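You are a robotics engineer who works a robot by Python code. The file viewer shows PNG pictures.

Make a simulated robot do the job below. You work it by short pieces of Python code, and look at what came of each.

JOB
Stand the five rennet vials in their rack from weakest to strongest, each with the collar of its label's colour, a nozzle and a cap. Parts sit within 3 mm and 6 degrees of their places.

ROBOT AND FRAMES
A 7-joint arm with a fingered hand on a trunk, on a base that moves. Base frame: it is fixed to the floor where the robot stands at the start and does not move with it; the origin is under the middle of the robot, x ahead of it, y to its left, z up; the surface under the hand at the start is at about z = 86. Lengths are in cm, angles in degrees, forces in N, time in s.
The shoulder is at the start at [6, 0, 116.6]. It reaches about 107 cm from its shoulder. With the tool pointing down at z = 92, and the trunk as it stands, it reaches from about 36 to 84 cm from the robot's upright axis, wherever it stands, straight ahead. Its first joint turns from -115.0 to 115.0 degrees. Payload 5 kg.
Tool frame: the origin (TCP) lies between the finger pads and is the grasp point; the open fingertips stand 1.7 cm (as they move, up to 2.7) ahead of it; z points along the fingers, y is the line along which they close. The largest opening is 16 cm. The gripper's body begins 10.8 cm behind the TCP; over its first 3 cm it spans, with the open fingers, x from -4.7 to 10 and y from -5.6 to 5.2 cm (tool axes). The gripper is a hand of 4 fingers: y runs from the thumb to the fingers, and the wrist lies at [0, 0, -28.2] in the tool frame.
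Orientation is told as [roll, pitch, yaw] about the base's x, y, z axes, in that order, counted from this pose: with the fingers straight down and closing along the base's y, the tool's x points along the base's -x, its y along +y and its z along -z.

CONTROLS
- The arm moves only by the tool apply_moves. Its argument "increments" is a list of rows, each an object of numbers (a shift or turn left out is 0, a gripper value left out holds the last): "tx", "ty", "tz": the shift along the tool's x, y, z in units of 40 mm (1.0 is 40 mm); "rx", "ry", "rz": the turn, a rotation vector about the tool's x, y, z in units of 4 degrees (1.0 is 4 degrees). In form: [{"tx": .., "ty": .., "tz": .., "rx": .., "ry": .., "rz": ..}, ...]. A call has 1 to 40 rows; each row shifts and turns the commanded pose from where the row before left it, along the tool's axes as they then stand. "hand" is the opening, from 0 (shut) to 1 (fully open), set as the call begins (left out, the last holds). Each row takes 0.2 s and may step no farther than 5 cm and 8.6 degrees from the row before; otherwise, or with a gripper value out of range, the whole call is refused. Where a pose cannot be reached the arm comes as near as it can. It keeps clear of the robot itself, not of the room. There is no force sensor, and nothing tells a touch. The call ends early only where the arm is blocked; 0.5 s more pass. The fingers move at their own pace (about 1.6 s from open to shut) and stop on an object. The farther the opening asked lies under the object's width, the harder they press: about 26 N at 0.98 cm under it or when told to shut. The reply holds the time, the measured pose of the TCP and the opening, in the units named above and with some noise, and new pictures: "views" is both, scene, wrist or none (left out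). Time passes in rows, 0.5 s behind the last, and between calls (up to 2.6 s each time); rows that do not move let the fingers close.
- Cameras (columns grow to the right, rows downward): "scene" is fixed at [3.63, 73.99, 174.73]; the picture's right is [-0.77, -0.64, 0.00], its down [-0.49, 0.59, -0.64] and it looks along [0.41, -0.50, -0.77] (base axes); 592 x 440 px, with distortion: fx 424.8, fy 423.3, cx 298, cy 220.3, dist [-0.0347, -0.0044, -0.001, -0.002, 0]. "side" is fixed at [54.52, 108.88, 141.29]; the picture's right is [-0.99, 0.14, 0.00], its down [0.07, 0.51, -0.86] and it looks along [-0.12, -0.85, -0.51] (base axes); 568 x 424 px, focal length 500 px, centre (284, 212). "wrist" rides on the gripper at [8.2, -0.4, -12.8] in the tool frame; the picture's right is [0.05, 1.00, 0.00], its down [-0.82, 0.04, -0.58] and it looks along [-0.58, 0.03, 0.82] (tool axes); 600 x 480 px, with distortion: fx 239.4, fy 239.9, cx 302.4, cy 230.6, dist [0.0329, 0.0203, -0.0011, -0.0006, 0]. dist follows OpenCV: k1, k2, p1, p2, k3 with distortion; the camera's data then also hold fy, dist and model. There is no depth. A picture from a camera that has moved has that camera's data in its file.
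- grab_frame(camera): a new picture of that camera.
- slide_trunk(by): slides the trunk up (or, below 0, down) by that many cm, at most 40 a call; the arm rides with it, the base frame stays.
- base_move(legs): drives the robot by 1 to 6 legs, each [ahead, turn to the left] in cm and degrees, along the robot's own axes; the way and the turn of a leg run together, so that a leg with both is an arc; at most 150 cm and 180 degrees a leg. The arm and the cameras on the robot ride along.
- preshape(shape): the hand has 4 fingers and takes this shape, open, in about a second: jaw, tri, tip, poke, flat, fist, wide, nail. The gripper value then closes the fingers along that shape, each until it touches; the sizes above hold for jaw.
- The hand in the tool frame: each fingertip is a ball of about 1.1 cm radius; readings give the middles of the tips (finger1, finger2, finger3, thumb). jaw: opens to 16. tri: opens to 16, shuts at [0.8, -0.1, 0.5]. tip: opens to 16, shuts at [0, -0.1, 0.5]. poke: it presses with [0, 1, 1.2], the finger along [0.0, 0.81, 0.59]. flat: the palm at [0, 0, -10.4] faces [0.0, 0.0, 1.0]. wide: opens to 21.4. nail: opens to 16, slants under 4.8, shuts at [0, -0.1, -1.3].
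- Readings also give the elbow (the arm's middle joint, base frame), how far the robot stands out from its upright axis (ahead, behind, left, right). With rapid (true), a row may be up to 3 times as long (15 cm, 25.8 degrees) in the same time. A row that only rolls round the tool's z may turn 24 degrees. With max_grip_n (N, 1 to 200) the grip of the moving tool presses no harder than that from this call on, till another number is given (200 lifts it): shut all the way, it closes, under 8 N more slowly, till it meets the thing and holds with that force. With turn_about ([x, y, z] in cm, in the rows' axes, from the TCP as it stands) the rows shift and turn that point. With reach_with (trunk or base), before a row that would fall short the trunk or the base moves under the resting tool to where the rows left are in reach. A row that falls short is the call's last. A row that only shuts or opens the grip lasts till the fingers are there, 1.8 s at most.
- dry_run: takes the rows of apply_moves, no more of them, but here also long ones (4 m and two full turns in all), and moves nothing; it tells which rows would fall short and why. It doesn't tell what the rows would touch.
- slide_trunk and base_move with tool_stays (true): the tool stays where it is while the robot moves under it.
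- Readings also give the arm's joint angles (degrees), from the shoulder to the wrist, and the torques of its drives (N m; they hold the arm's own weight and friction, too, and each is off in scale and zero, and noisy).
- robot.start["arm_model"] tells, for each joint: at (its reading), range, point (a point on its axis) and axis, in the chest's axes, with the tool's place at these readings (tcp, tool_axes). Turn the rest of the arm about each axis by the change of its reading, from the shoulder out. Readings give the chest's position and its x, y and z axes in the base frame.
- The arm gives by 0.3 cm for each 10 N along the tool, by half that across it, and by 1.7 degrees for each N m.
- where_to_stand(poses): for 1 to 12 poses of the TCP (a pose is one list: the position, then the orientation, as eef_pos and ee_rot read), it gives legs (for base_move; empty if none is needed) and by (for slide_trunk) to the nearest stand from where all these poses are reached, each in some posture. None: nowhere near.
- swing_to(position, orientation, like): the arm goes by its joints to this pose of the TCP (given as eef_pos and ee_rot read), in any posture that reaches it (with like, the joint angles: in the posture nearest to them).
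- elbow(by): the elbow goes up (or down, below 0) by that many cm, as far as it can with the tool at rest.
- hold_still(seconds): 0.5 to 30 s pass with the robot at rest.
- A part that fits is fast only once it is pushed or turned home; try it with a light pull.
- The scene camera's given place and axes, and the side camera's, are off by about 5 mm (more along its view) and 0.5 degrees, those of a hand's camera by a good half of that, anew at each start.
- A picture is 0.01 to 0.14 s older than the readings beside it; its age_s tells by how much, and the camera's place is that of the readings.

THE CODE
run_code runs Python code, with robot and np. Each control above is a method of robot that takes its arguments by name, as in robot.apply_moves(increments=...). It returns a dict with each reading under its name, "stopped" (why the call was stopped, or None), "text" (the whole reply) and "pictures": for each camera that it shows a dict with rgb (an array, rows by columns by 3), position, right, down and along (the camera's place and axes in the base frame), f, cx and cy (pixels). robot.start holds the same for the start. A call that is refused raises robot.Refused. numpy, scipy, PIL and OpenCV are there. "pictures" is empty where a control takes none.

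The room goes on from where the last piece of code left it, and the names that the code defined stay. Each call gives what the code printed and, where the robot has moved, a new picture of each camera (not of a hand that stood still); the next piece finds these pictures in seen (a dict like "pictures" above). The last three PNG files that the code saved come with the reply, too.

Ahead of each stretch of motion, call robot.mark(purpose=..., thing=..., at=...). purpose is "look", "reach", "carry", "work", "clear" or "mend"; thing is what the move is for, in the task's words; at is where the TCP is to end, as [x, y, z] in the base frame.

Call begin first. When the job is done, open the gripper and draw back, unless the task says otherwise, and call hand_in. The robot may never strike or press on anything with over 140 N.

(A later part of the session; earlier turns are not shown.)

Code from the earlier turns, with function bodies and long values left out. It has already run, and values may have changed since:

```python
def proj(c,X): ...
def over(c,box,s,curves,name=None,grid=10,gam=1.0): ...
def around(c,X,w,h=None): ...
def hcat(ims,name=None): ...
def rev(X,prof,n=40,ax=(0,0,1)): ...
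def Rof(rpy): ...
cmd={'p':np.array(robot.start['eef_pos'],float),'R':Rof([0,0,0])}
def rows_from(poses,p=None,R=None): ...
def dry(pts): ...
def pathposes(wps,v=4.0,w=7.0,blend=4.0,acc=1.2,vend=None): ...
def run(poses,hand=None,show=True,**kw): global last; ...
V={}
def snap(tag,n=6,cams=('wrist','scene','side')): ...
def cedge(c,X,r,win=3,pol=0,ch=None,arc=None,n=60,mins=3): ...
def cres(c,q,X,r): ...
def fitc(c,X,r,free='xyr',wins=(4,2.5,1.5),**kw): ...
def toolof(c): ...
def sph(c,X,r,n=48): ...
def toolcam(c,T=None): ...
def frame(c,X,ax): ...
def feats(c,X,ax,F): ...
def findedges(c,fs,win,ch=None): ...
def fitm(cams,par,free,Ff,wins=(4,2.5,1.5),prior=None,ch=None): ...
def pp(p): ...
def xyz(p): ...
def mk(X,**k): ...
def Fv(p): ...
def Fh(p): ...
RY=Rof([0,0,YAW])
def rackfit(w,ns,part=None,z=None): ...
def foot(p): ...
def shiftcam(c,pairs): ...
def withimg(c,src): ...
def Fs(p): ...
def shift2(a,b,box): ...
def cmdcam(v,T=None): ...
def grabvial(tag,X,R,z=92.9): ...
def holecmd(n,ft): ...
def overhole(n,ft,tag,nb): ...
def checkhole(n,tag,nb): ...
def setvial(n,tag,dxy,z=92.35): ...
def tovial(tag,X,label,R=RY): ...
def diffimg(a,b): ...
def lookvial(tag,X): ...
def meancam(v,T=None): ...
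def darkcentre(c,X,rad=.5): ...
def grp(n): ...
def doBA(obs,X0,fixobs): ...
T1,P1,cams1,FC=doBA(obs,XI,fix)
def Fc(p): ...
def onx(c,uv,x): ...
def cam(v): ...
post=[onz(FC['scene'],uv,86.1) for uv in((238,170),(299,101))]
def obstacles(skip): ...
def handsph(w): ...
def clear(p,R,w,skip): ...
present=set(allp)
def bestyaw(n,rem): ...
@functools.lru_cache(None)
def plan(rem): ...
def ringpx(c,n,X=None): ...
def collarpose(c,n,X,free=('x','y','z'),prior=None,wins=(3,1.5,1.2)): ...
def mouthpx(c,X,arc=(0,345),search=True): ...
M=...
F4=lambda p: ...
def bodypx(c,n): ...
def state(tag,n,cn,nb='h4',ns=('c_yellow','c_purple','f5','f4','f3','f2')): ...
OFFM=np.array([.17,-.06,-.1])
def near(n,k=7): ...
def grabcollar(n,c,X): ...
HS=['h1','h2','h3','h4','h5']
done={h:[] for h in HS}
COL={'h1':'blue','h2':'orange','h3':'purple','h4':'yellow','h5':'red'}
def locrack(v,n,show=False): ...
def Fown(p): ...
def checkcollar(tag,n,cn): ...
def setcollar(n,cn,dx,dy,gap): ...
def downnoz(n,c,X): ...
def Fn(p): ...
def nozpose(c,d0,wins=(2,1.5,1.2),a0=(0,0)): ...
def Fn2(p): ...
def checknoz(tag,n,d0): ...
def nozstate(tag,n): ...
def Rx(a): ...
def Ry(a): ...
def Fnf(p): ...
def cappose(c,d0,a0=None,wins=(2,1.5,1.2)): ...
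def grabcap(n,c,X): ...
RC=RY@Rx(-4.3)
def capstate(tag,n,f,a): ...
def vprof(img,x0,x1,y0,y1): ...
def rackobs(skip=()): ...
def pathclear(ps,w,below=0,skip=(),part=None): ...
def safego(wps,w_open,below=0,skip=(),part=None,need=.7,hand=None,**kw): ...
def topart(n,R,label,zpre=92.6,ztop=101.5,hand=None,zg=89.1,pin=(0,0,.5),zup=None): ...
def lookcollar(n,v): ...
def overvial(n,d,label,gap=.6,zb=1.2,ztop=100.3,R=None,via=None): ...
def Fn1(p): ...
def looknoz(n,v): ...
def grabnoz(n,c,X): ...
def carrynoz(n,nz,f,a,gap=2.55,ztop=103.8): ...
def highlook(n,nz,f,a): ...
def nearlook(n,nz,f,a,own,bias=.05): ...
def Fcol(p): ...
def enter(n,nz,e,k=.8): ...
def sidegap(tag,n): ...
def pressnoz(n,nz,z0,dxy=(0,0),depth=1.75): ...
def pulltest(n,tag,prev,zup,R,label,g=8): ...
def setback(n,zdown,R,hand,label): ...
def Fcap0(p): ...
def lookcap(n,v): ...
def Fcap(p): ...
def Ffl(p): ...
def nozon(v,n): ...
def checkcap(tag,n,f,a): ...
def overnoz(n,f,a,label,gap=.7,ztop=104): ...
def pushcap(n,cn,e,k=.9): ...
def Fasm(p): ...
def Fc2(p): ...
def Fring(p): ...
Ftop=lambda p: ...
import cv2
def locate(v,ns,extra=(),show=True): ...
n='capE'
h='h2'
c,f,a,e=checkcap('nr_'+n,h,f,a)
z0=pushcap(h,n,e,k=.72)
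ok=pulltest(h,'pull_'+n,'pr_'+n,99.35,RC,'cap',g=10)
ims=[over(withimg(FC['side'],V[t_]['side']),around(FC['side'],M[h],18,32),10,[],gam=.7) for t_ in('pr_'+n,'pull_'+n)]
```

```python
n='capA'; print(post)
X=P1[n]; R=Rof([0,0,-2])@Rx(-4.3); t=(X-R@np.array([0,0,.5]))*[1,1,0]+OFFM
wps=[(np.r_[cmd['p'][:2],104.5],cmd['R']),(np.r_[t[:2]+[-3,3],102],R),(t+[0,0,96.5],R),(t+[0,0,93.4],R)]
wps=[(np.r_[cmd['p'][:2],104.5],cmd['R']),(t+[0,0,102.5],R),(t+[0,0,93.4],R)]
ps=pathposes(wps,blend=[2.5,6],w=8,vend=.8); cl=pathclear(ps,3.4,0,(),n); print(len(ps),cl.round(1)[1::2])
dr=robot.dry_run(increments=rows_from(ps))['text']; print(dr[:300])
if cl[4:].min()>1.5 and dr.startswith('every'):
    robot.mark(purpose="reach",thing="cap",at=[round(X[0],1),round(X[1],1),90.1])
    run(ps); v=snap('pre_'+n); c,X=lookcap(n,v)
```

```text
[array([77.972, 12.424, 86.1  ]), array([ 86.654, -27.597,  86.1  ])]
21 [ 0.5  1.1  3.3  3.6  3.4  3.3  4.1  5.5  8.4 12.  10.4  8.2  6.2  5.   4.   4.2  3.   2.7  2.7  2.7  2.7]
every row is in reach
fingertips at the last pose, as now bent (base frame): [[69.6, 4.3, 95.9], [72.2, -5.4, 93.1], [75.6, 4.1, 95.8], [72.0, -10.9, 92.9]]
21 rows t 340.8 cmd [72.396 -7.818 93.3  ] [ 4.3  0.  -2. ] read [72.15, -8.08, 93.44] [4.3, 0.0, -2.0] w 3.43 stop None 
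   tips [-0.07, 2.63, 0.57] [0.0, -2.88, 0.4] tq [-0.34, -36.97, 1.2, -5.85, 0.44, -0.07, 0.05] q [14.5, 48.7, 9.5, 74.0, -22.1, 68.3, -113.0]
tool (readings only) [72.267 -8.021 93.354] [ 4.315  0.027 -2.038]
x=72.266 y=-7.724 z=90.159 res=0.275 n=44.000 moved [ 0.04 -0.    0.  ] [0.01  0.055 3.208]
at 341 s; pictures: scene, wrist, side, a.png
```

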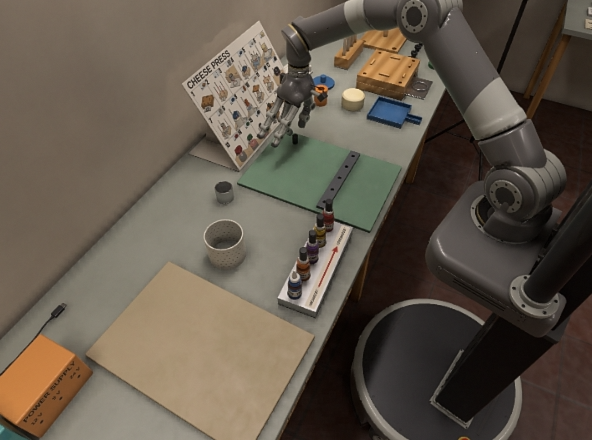

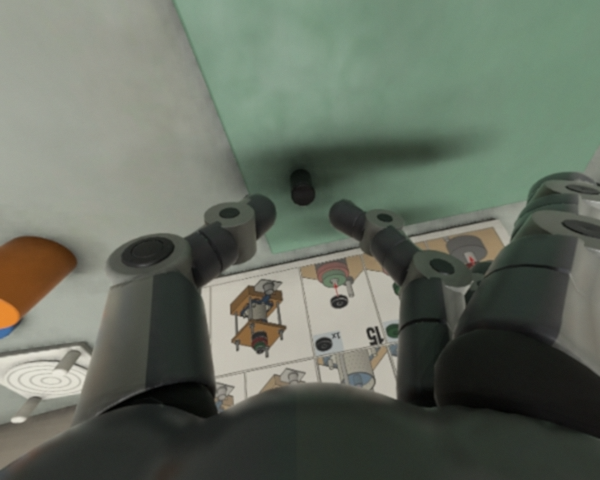

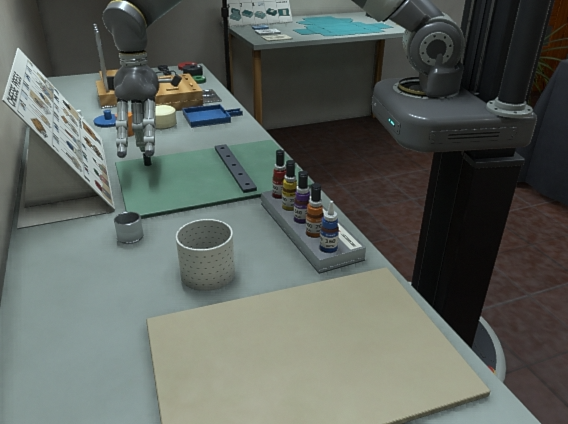

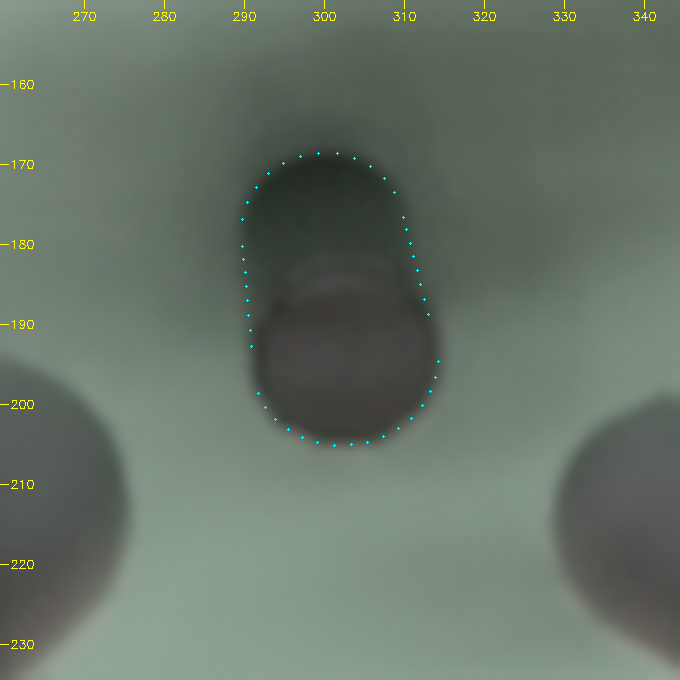

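```python
c=dict(c); c['tp']=c['tp']+[0,.1,0]
f,a=grabcap(n,c,X)
```

```text
6 rows t 342.2 cmd [72.394 -7.639 90.006] [ 4.3  0.  -2. ] read [72.17, -7.81, 90.16] [4.3, 0.0, -2.0] w 3.43 stop None 
   tips [-0.07, 2.63, 0.57] [0.0, -2.88, 0.4] tq [-0.26, -37.17, 1.16, -6.0, 0.4, -0.11, 0.03] q [14.5, 51.4, 9.6, 74.5, -21.5, 64.6, -111.6]
tool (readings only) [72.273 -7.792 90.059] [ 4.284  0.028 -2.067]
before [ 0.004  0.159 -0.089] [-0.019  0.069 -0.997] 0.11
4 rows t 344.3 cmd [72.394 -7.639 90.006] [ 4.3  0.  -2. ] read [72.17, -7.81, 90.18] [4.3, 0.0, -2.0] w 1.41 stop None 
   tips [-0.01, 1.53, 0.53] [-0.05, -1.95, 0.45] tq [-0.49, -36.7, 1.15, -5.92, 0.37, 0.0, 0.0] q [14.5, 51.3, 9.6, 74.5, -21.5, 64.6, -111.6]
tool (readings only) [72.274 -7.792 90.069] [ 4.283  0.024 -2.065]
held [-0.048 -0.06  -0.095] [-0.026  0.063 -0.998] 0.08 mouth [ 0.03  -0.25   2.898]
at 344 s; pictures: scene, wrist, side, a.png
```

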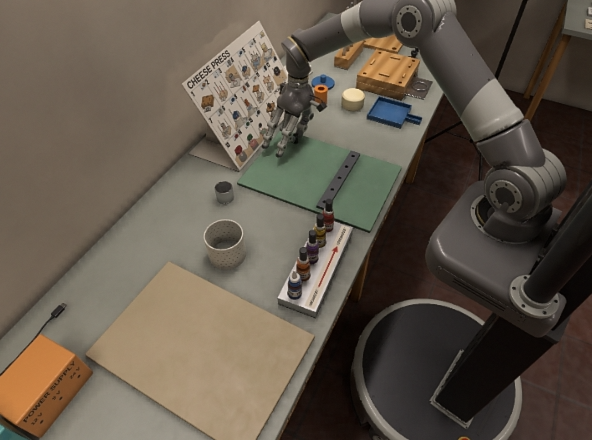

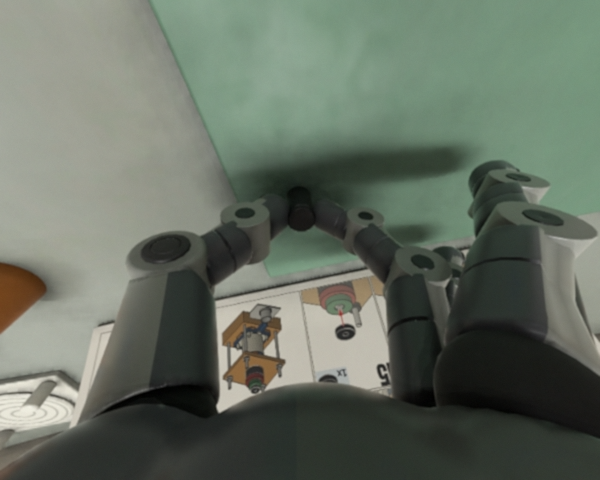

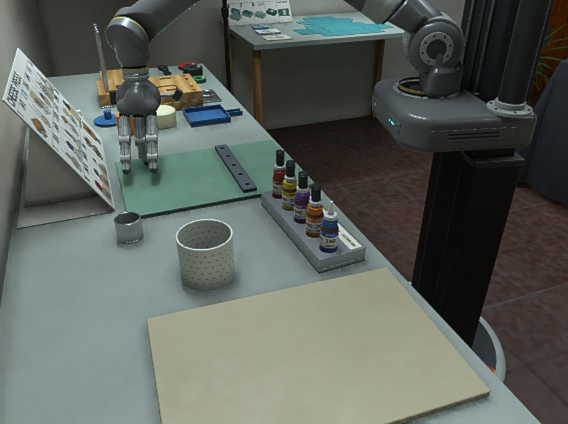

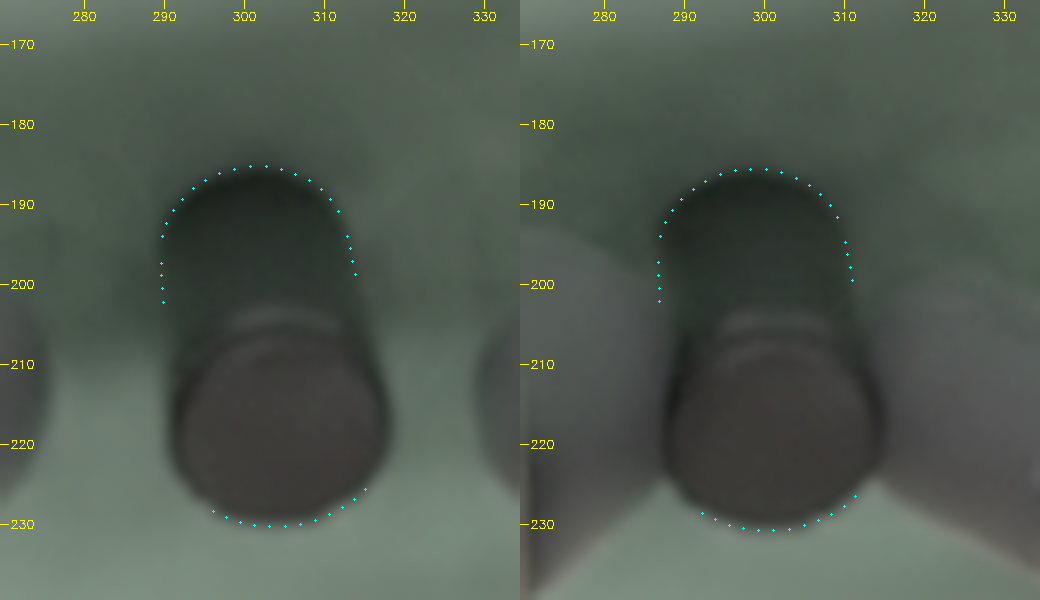

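```python
present.discard(n); h='h1'
overnoz(h,f,a,'cap to the blue vial',ztop=104.0)
c,f,a,e=checkcap('nr_'+n,h,f,a)
```

```text
clearance 2.6 [ 2.7  2.7  2.7  2.8  3.8  4.1  4.7  5.9  7.9 10.1 12.6 10.1  7.5  6.1  4.8  4.2  3.6  2.9  2.6  3.2  3.6  3.5  3.2  3.1]
24 rows t 349.5 cmd [ 36.267  35.822 101.929] [  4.3   0.  -73.6] read [36.11, 35.7, 101.89] [4.2, 0.0, -73.4] w 1.4 stop None 
   tips [-0.01, 1.53, 0.53] [-0.05, -1.95, 0.45] tq [-0.11, -21.62, 0.15, -5.79, 0.2, -0.38, -0.03] q [-37.7, 14.0, 15.1, 118.2, -22.5, 52.7, 27.6]
cap [-0.078 -0.001 -0.091] [-0.029  0.085 -0.996] 0.16 level axis [-0.03  0.01 -1.  ] | nozzle moved [0.121 0.052 0.   ] 0.07 | tip - cap mouth (level) [0.216 0.082 0.522]
at 349 s; pictures: scene, wrist, side, a.png
```

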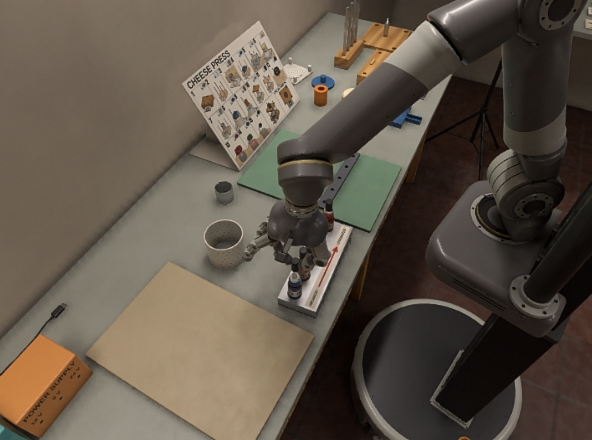

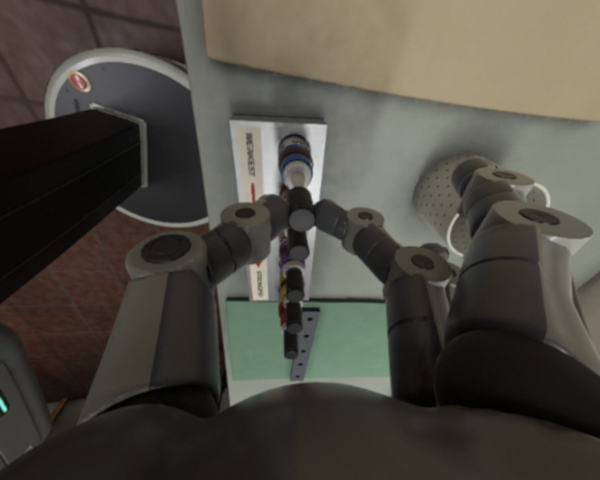

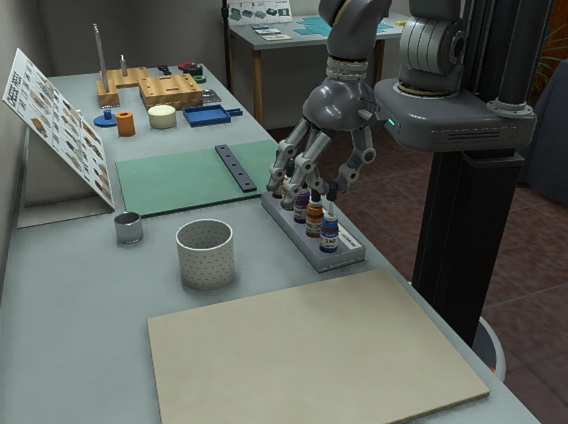

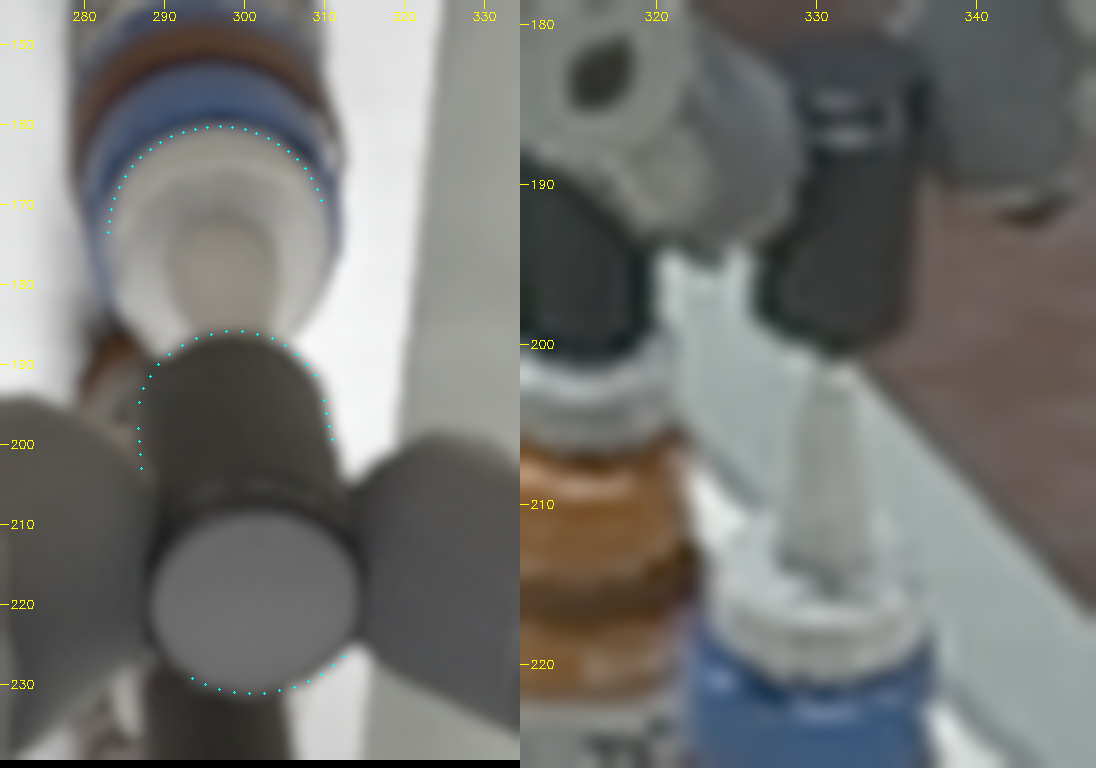

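```python
e[2]=.6
z0=pushcap(h,n,e,k=.72); print(z0)
```

```text
7 rows t 351.1 cmd [36.28  35.988 98.979] [  4.3   0.  -73.6] read [36.06, 35.79, 99.08] [4.3, 0.0, -73.4] w 1.29 stop None 
   tips [-0.01, 1.53, 0.53] [-0.08, -1.87, 0.37] tq [0.33, -20.21, 0.08, -4.43, 0.16, -0.31, -0.04] q [-38.3, 16.9, 14.7, 119.3, -22.7, 48.0, 30.5]
cap in hand (array([0.31, 0.03]), 0.99)
6 rows t 352.6 cmd [36.28  35.988 97.829] [  4.3   0.  -73.6] read [35.98, 35.72, 98.74] [4.7, 0.1, -73.4] w 1.49 stop None 
   tips [0.03, 1.56, 0.49] [-0.01, -1.79, 0.34] tq [-0.12, -9.37, -0.66, -0.27, 0.09, -0.16, 0.02] q [-38.4, 17.2, 14.6, 119.5, -22.7, 47.0, 31.1]
read-cmd z 0.91 [ 20.  15.  60. 130.  97.  92.  94.  47.  40.  65.] cap in hand (array([1.84, 1.3 ]), 0.95)
101.32862785670345
at 353 s; pictures: scene, wrist, side, a.png
```

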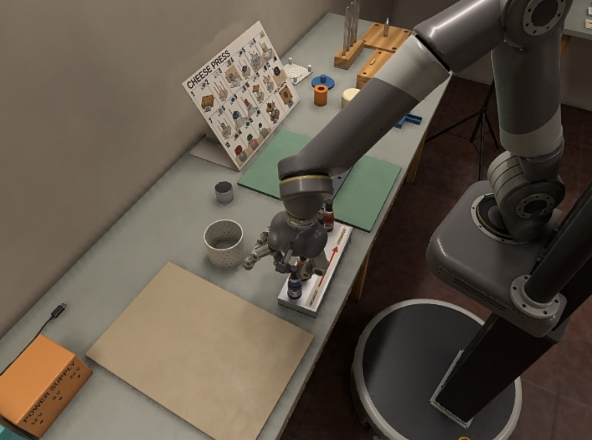

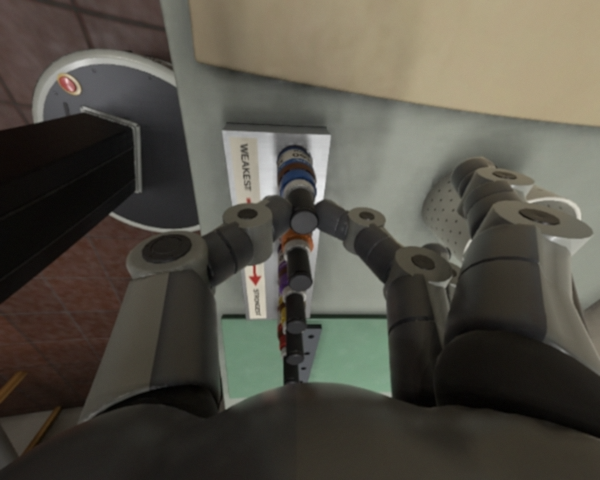

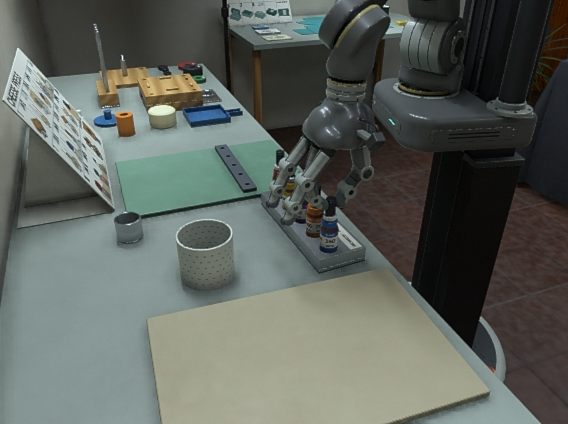

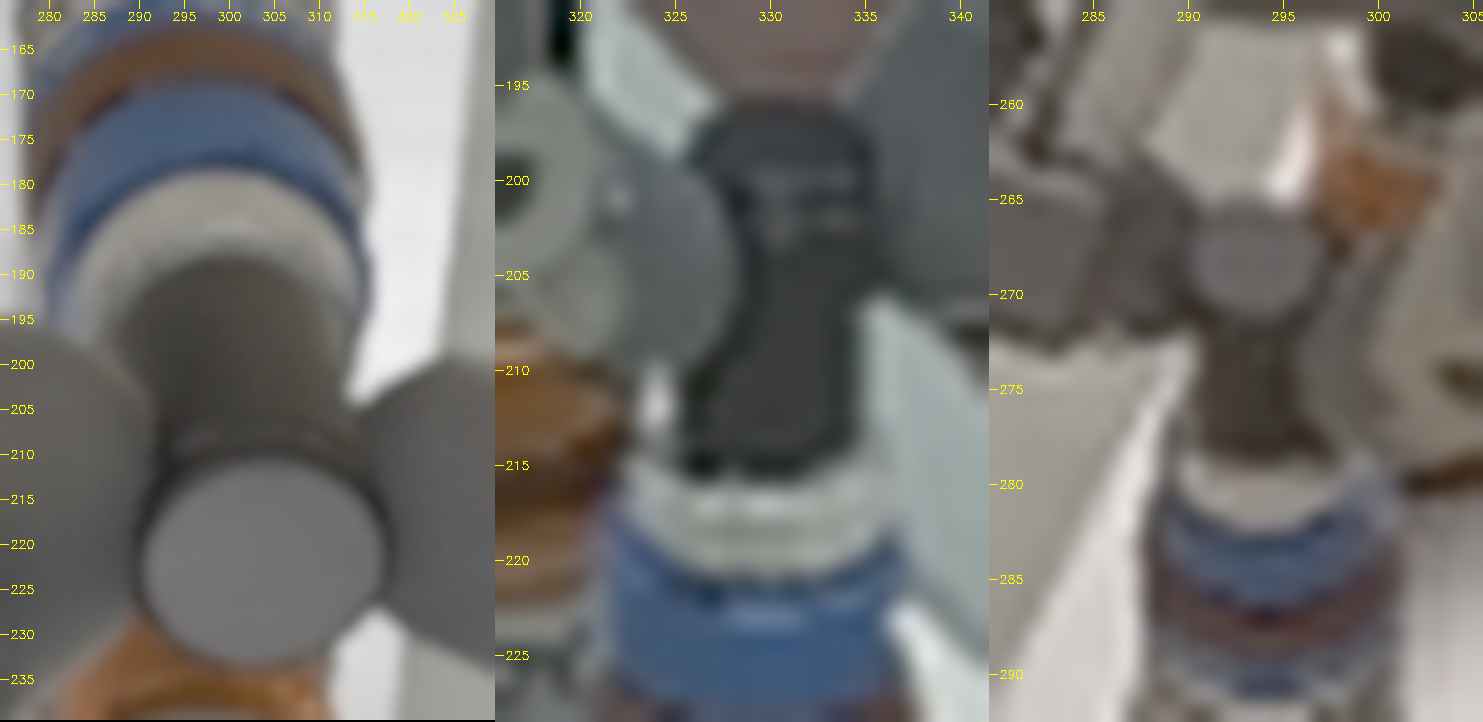

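```python
ok=pulltest(h,'pull_'+n,'pr_'+n,99.35,RC,'cap',g=10); print(ok)
ims=[over(withimg(FC['side'],V[t_]['side']),around(FC['side'],M[h],18,34),10,[],gam=.7) for t_ in('pr_'+n,'pull_'+n)]
if ok:
    setback(h,98.75,RC,4.5,'cap on the blue vial'); v=snap('rel_'+n); done[h].append('cap')
    ims.append(over(v['wrist'],(270,150,335,240),7,[],gam=.7))
hcat(ims,'a.png')
```

```text
5 rows t 354.0 cmd [36.268 36.026 99.35 ] [  4.3   0.  -73.6] read [36.1, 35.77, 99.43] [4.2, 0.0, -73.4] w 1.35 stop None 
   tips [0.03, 1.47, 0.58] [-0.01, -1.83, 0.44] tq [-0.87, -22.11, 0.24, -5.83, 0.13, -0.28, 0.01] q [-38.2, 16.6, 14.7, 119.1, -22.7, 48.6, 30.1]
vial: side (array([-0.52, -1.84]), 0.92) scene (array([-0.02, -1.37]), 0.89) in wrist (array([-0.18, -1.2 ]), 0.94)
True
3 rows t 355.1 cmd [36.268 36.026 98.75 ] [  4.3   0.  -73.6] read [36.17, 35.92, 99.0] [4.3, 0.0, -73.4] w 1.36 stop None 
   tips [0.03, 1.47, 0.58] [0.01, -1.83, 0.35] tq [-1.01, -18.98, 0.22, -4.32, 0.13, -0.25, -0.02] q [-38.4, 17.1, 14.6, 119.3, -22.8, 47.8, 30.7]
1 rows t 356.7 cmd [36.268 36.026 98.75 ] [  4.3   0.  -73.6] read [36.18, 35.75, 98.73] [4.2, 0.0, -73.4] w 4.51 stop None 
   tips [0.01, 3.32, 0.65] [-0.03, -3.51, 0.4] tq [-0.16, -21.7, 0.27, -5.15, 0.12, -0.37, 0.02] q [-38.4, 17.2, 14.6, 119.3, -22.8, 47.6, 30.8]
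at 357 s; pictures: scene, wrist, side, a.png
```

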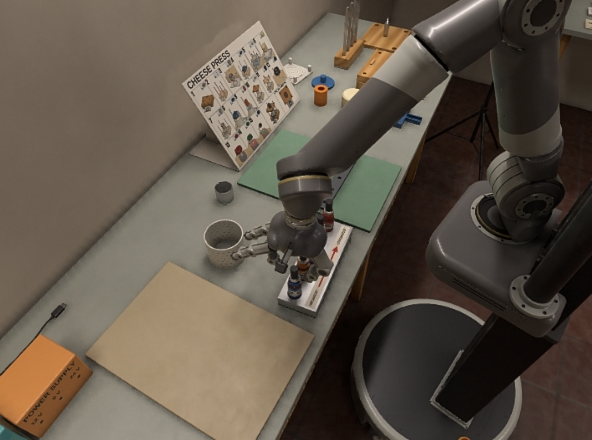

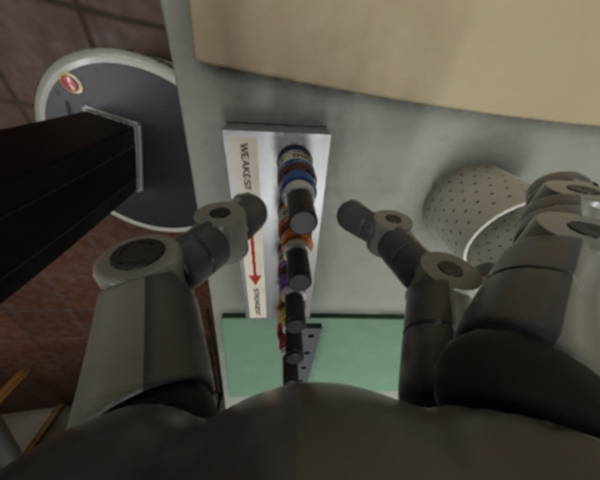

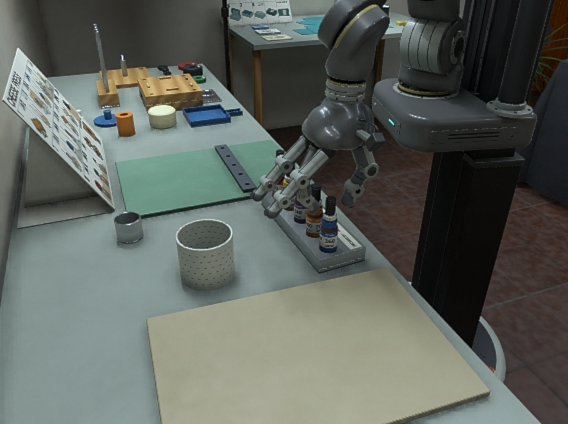

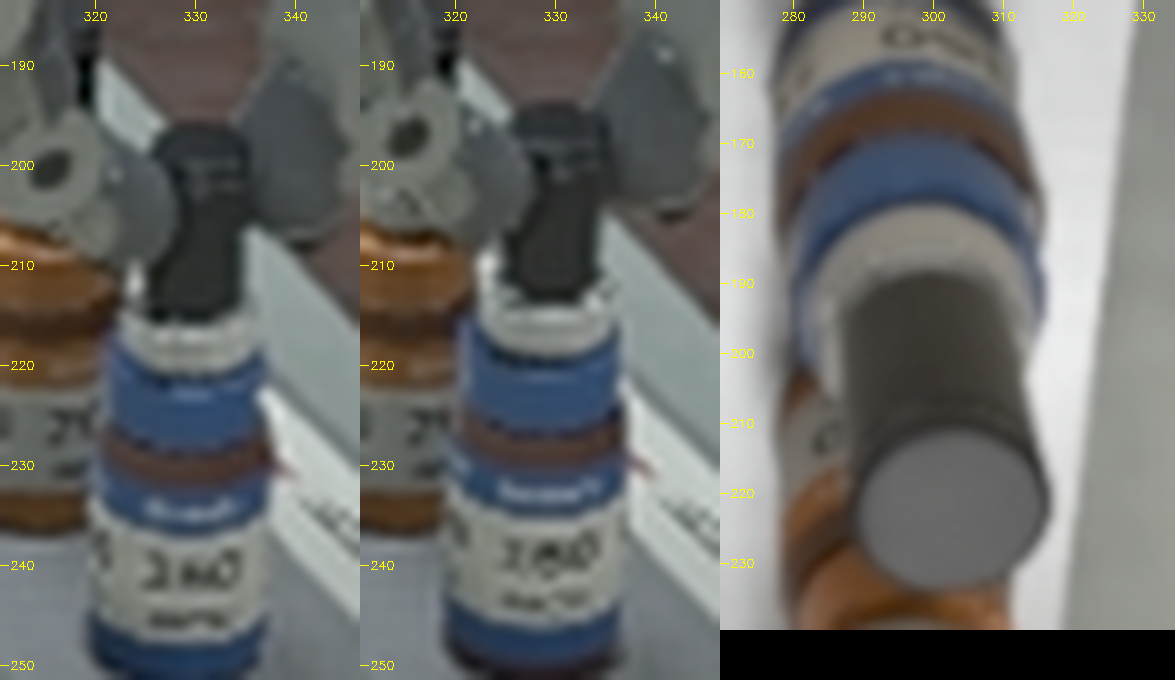

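```python
tgt=np.array([43.,33.,113.])
robot.mark(purpose="clear",thing="the finished rack",at=[43,33,113])
wps=[(np.r_[cmd['p'][:2],106],cmd['R']),(tgt,cmd['R'])]
ps=pathposes(wps,blend=[4],w=8,vend=.8); print(pathclear(ps,4.5).round(1)[1::2]); dr=robot.dry_run(increments=rows_from(ps))['text']; print(dr[:100])
run(ps,1.0)
robot.hold_still(seconds=1.0)
v=snap('final',n=12)
hcat([over(v['side'],(255,140,375,280),6,[],gam=.7,grid=20),over(v['scene'],(270,190,360,320),6,[],gam=.7,grid=20)],'a.png')
```

```text
[ 1.3  1.5  3.3  6.   8.3  9.9 11.1 11.8 12.1]
every row is in reach
fingertips at the last pose, as now bent (base frame): [[53.7, 39.1, 115.5], [
9 rows t 358.8 cmd [ 43.  33. 113.] [  4.3   0.  -73.6] read [42.71, 32.8, 112.89] [4.2, 0.1, -73.4] w 16.0 stop None 
   tips [-0.01, 9.12, 0.56] [0.01, -9.34, 0.33] tq [-1.16, -20.01, 0.26, -6.9, 0.09, -0.31, 0.03] q [-31.2, 9.3, 12.7, 105.9, -24.5, 72.1, 9.1]
at 360 s; pictures: scene, wrist, side, a.png
```

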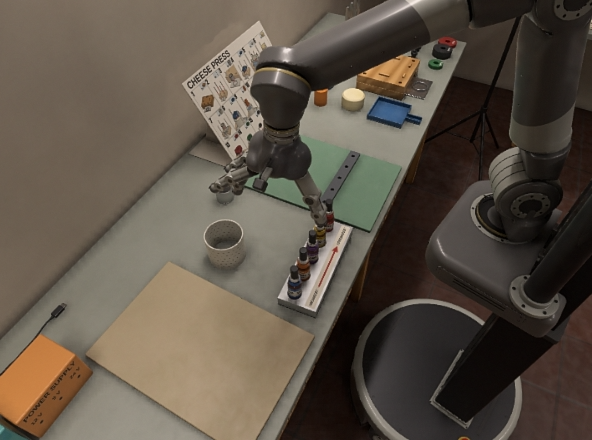

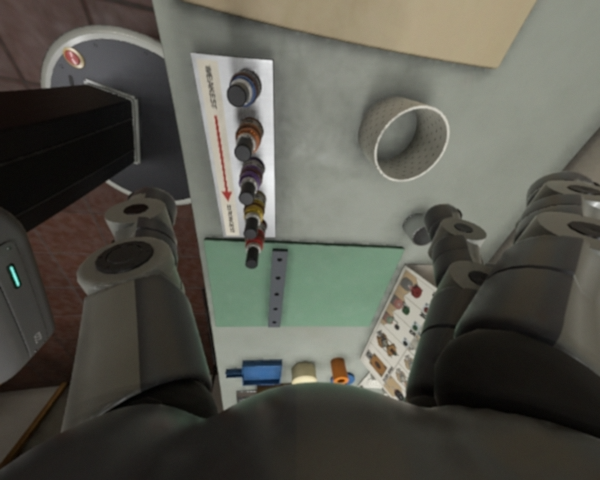

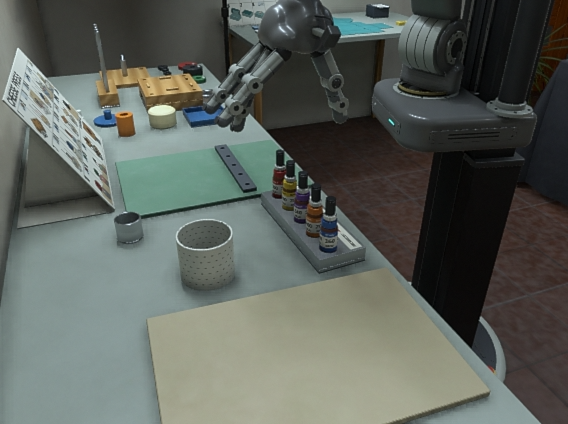

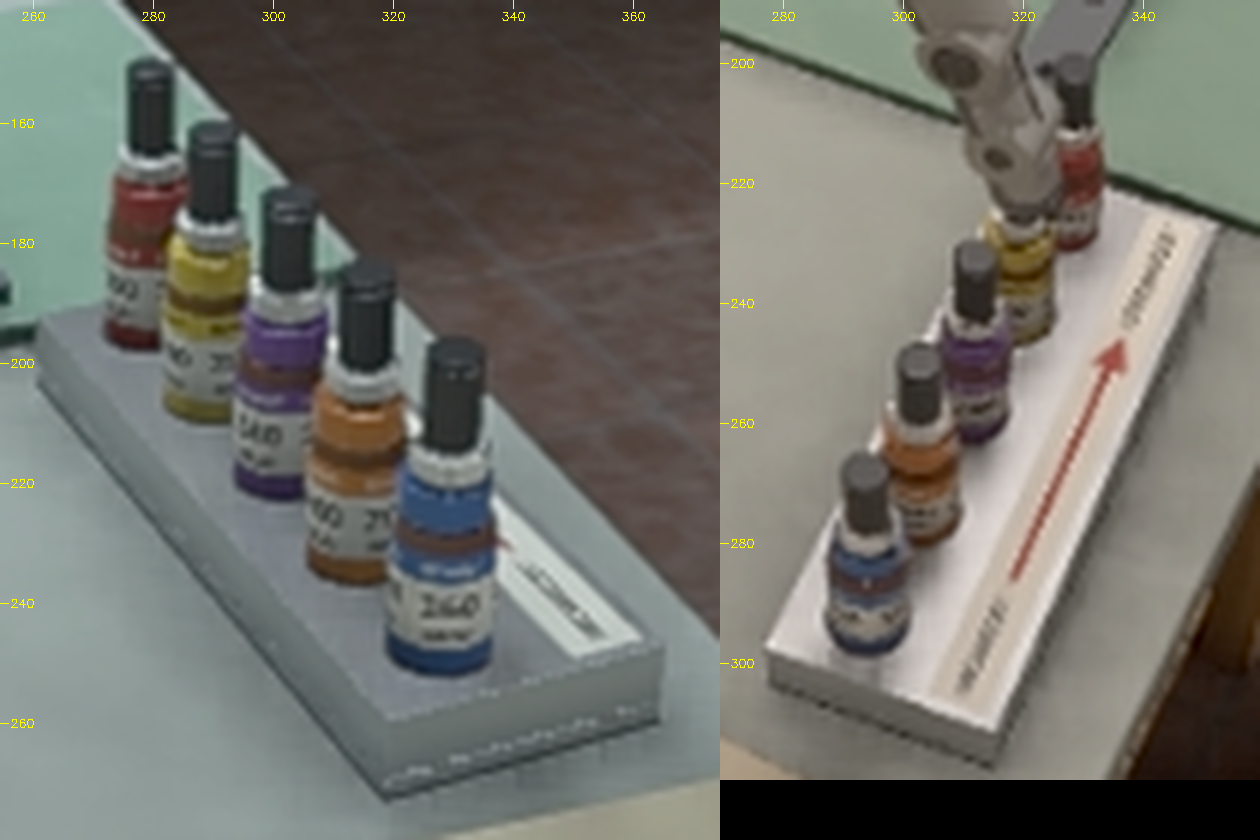

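```python
v=V['final']; cw=meancam(v,T1); sd=withimg(FC['side'],v['side']); sc=withimg(FC['scene'],v['scene'])
cvs_w=[];cvs_s=[]
for hh in HS:
    prof=[(.86,3.75),(.86,.75),(1.15,0),(1.4,-.3),(1.4,-1.5),(1.59,-6.0)]
    cvs_w+=rev(np.r_[P1[hh][:2],95.25],prof[:1],20); cvs_s+=rev(np.r_[P1[hh][:2],95.25],[prof[0],prof[4]],14)
    p,cv,E=fitm(cw,mk(np.r_[P1[hh][:2],99.05],R=.84),['x','y'],Ftop,wins=(3,1.5,1.2)); print(hh,COL[hh],'cap top vs hole axis',(RY.T@(xyz(p)-P1[hh]))[:2].round(2),round(p['res'],2))
hcat([over(cw,(215,55,290,280),4,cvs_w,gam=.7,grid=20),over(sd,(262,140,350,262),7,cvs_s,gam=.7,grid=20)],'a.png')
s0=robot.start['pictures']
from PIL import Image
Image.fromarray(np.vstack([np.hstack([s0['scene']['rgb'][:424,:568],np.asarray(v['scene']['rgb'])[:424,:568].astype(np.uint8)]),np.hstack([s0['side']['rgb'],np.asarray(v['side']['rgb']).astype(np.uint8)])]).astype(np.uint8)).save('b.png')
print([k for k in V if 'blue' in k or 'h1' in k or k.startswith('pre_v') or k.startswith('at_v')][:40]); print(list(V)[:40])
```

```text
h1 blue cap top vs hole axis [-0.07 -0.04] 0.15
h2 orange cap top vs hole axis [ 0.07 -0.  ] 0.2
h3 purple cap top vs hole axis [-0.03 -0.07] 0.13
h4 yellow cap top vs hole axis [0.01 0.04] 0.19
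h5 red cap top vs hole axis [-0.06 -0.13] 0.12
['pre_blue', 'at_blue', 'grip_blue', 'over_h1', 'down_h1', 'rel_h1', 'pre_c_blue', 'at_c_blue', 'grip_c_blue', 'nr_c_blue', 'on_c_blue', 'rel_c_blue']
['start', 'rack0', 'pre_red', 'at_red', 'grip_red', 'over_h5', 'in_h5', 'down_h5', 'rel_h5', 'pre_yellow', 'at_yellow', 'grip_yellow', 'over_h4', 'down_h4', 'rel_h4', 'pre_purple', 'pre_purple0', 'at_purple', 'grip_purple', 'over_h3', 'down_h3', 'rel_h3', 'pre_orange', 'at_orange', 'grip_orange', 'over_h2', 'down_h2', 'rel_h2', 'pre_blue', 'at_blue', 'grip_blue', 'over_h1', 'down_h1', 'rel_h1', 'pre_c_red', 'at_c_red', 'grip_c_red', 'ov_c_red', 'nr_c_red', 'on_c_red']
at 360 s; pictures: a.png, b.png
```

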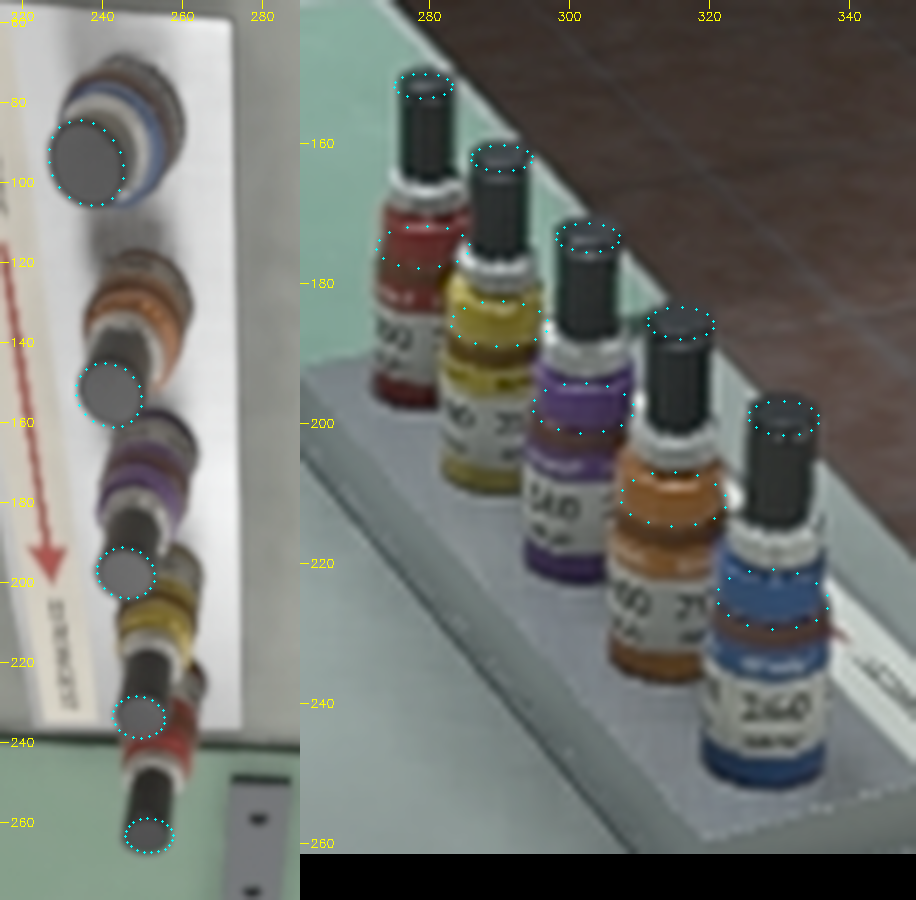

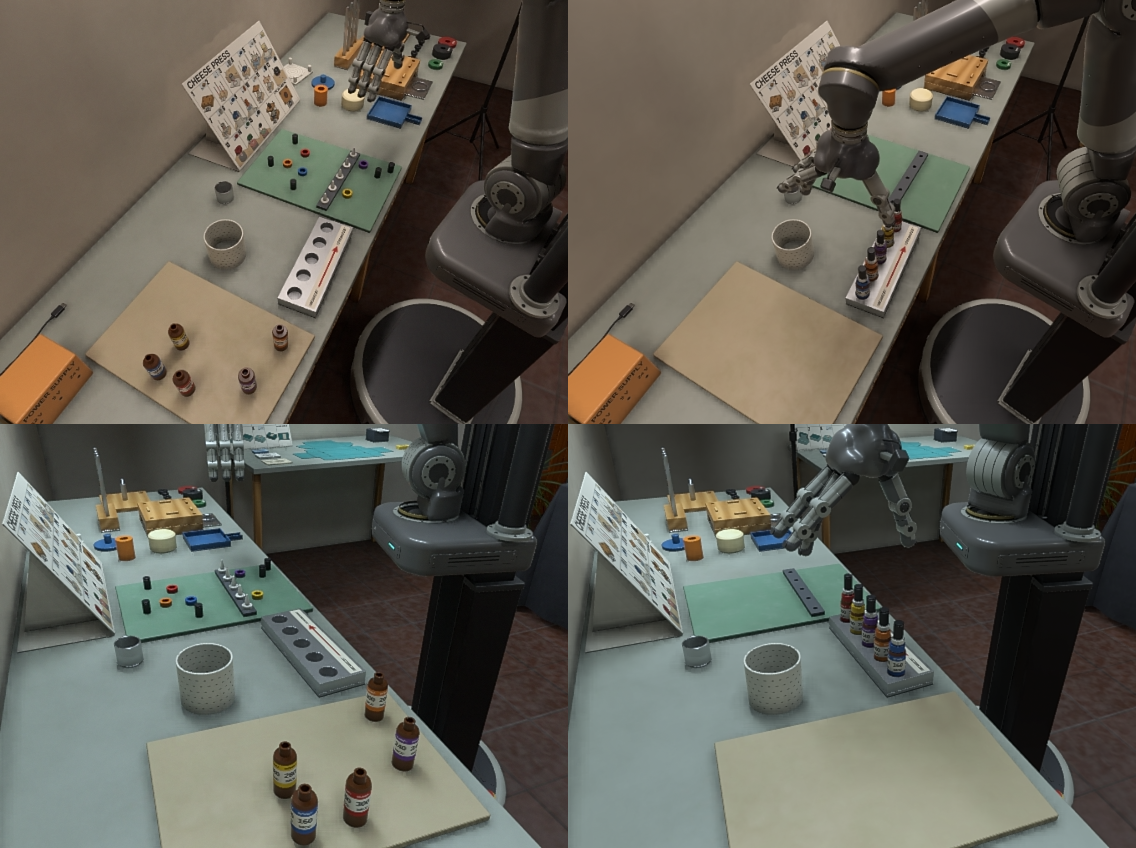

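```python
im=V['start']['side']
hcat([over(im,(265,300,375,424),8,[],gam=.9,grid=20),over(im,(360,245,425,350),8,[],gam=.9,grid=20)],'a.png')
```

```text
at 360 s; pictures: a.png
```

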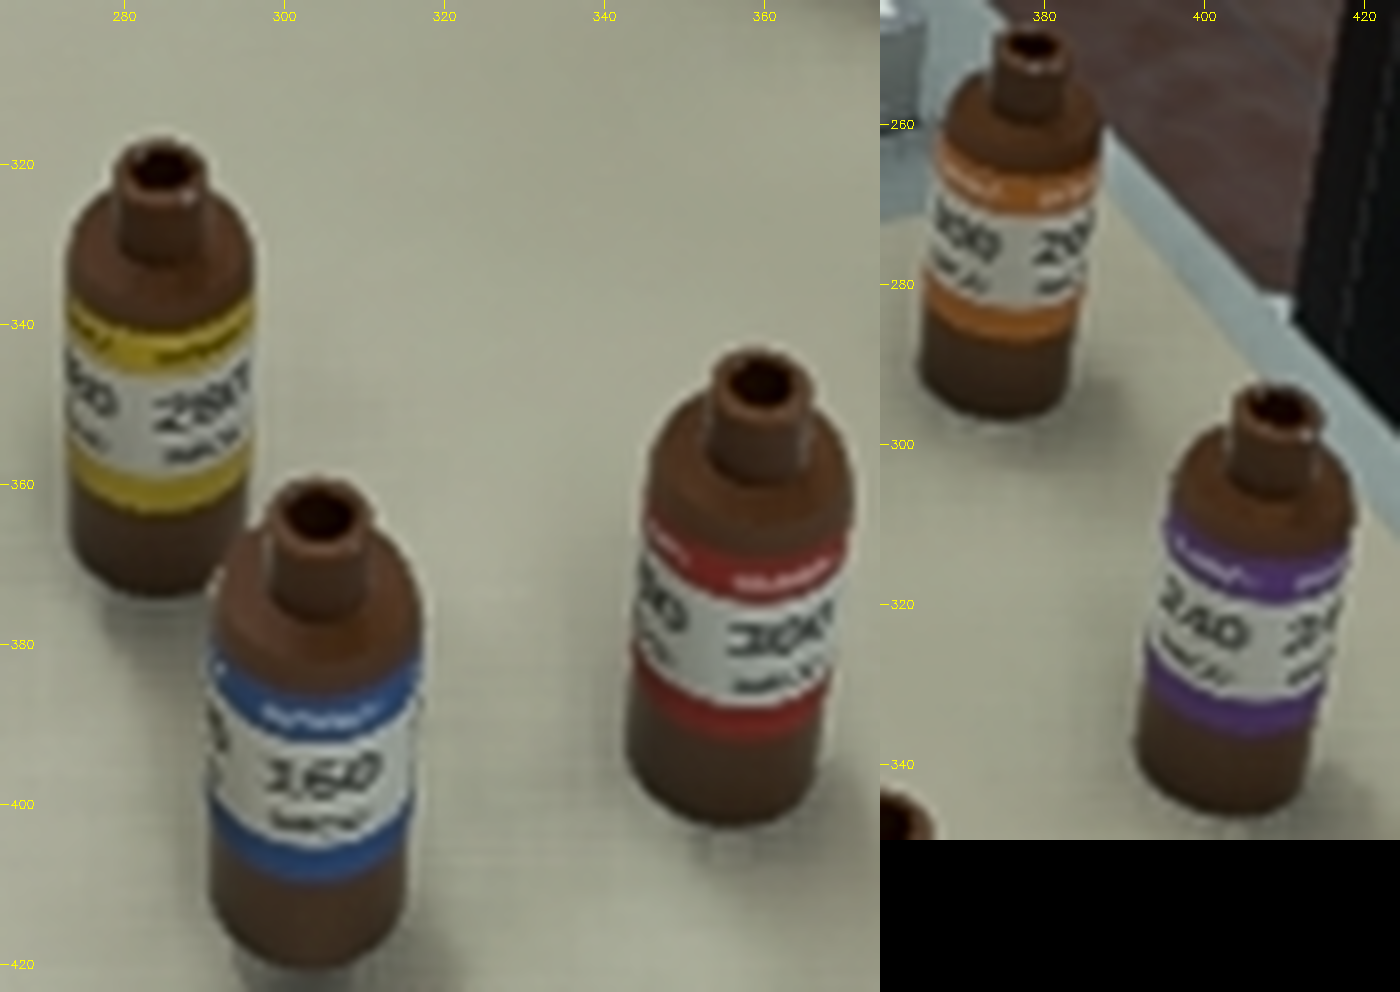

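```python
ims=[]
def unwrap(c,X,z0,z1,R=1.6,span=85):
    dv=c['position']-X; th0=np.arctan2(dv[1],dv[0])
    th=th0+np.radians(np.linspace(-span,span,340)); zz=np.linspace(z1,z0,200)
    T,Z=np.meshgrid(th,zz); Pw=np.stack([X[0]+R*np.cos(T),X[1]+R*np.sin(T),Z],-1).reshape(-1,3)
    uv=proj(c,Pw).reshape(200,340,2).astype(np.float32)
    return cv2.remap(np.asarray(c['rgb'],np.float32),uv[...,0],uv[...,1],cv2.INTER_LANCZOS4)
res=[]
for tg,vv in V.items():
    if 'wrist' not in vv or 'p' not in vv: continue
    try: c=meancam(vv,T1)
    except Exception: continue
    Xb=np.r_[M['h1'][:2],91.]; keys=list(V)
    if keys.index(tg)<keys.index('rel_h1'):
        if keys.index(tg)>keys.index('at_blue'): continue
        cand=[k for k in P1 if 'blue' in k and not k.startswith('c_')]
        if not cand: continue
        Xb=np.r_[P1[cand[0]][:2],91.]
    dv=c['position']-Xb; dist=np.linalg.norm(dv); uv=proj(c,Xb)[0]
    if (Xb-c['position'])@c['along']>0 and 10<uv[0]<590 and 10<uv[1]<470: res.append((round(dist/np.hypot(*dv[:2])*dist,1),tg,uv.round(),Xb))
res.sort(key=lambda r:r[0]); print([(r[0],r[1],r[2]) for r in res[:16]]); print(list(P1))
for r in res[:12]:
    c=meancam(V[r[1]],T1); u=unwrap(c,r[3],89,93); u=np.clip(u/np.percentile(u,99.5)*255,0,255).astype(np.uint8).copy(); cv2.putText(u,r[1],(3,14),0,.5,(255,255,0),1); ims.append(u)
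while len(ims)%4: ims.append(ims[0]*0)
Image.fromarray(np.vstack([np.hstack(ims[i:i+4]) for i in range(0,len(ims),4)])).save('a.png')
```

```text
[(np.float64(29.3), 'at_red', array([331., 274.])), (np.float64(29.3), 'grip_red', array([331., 274.])), (np.float64(30.1), 'grip_purple', array([542.,  62.])), (np.float64(30.2), 'at_purple', array([542.,  62.])), (np.float64(39.8), 'pre_purple0', array([560., 118.])), (np.float64(42.2), 'pre_red', array([327., 236.])), (np.float64(45.5), 'rel_c_blue', array([301., 186.])), (np.float64(45.7), 'on_c_blue', array([301., 186.])), (np.float64(46.0), 'pre_purple', array([474.,  64.])), (np.float64(52.1), 'pr_f5', array([296., 177.])), (np.float64(53.5), 'rel_f5', array([297., 175.])), (np.float64(53.8), 'nr_c_blue', array([302., 178.])), (np.float64(55.8), 'pull_f5', array([297., 174.])), (np.float64(57.0), 'in_f5', array([294., 172.])), (np.float64(58.5), 'pr_capA', array([297., 171.])), (np.float64(59.0), 'nr_f5', array([295., 170.]))]
['c_blue', 'c_orange', 'c_purple', 'c_red', 'c_yellow', 'capA', 'capB', 'capC', 'capD', 'capE', 'f1', 'f2', 'f3', 'f4', 'f5', 'h1', 'h2', 'h3', 'h4', 'h5', 'm_blue', 'm_orange', 'm_purple2', 'm_red', 'm_yellow', 'n1', 'n2', 'n3', 'n4', 'n5']
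at 360 s; pictures: a.png
```

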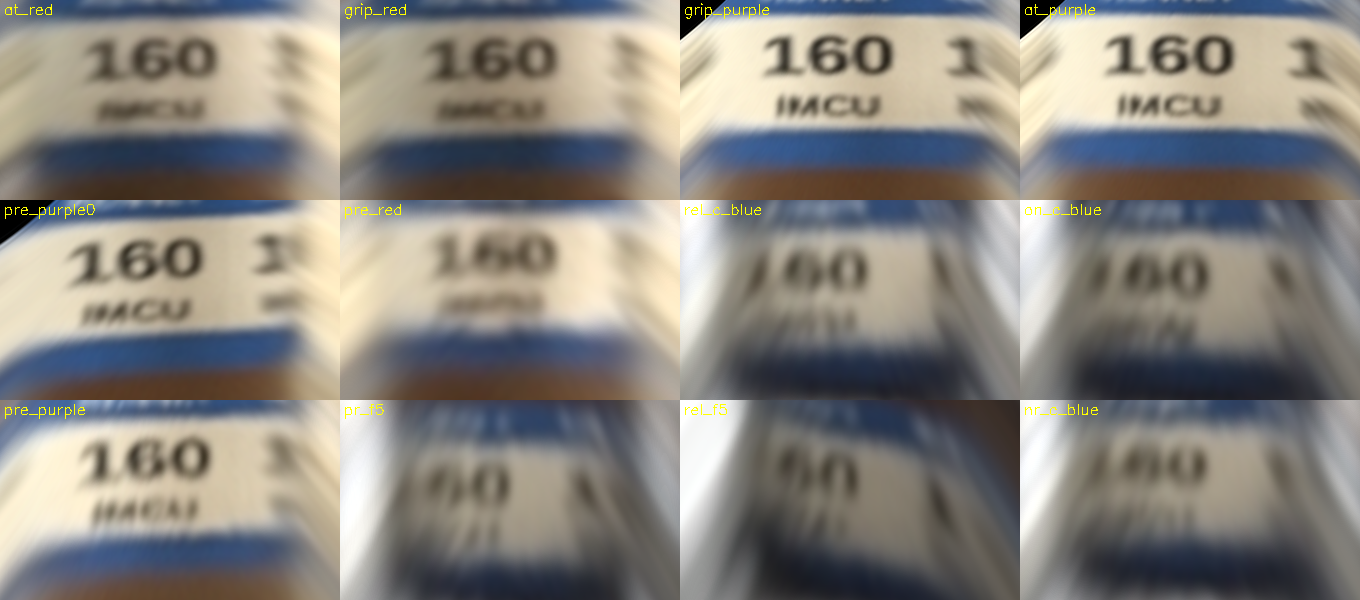

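Request:
hand_in()

```text
Handed in.
```

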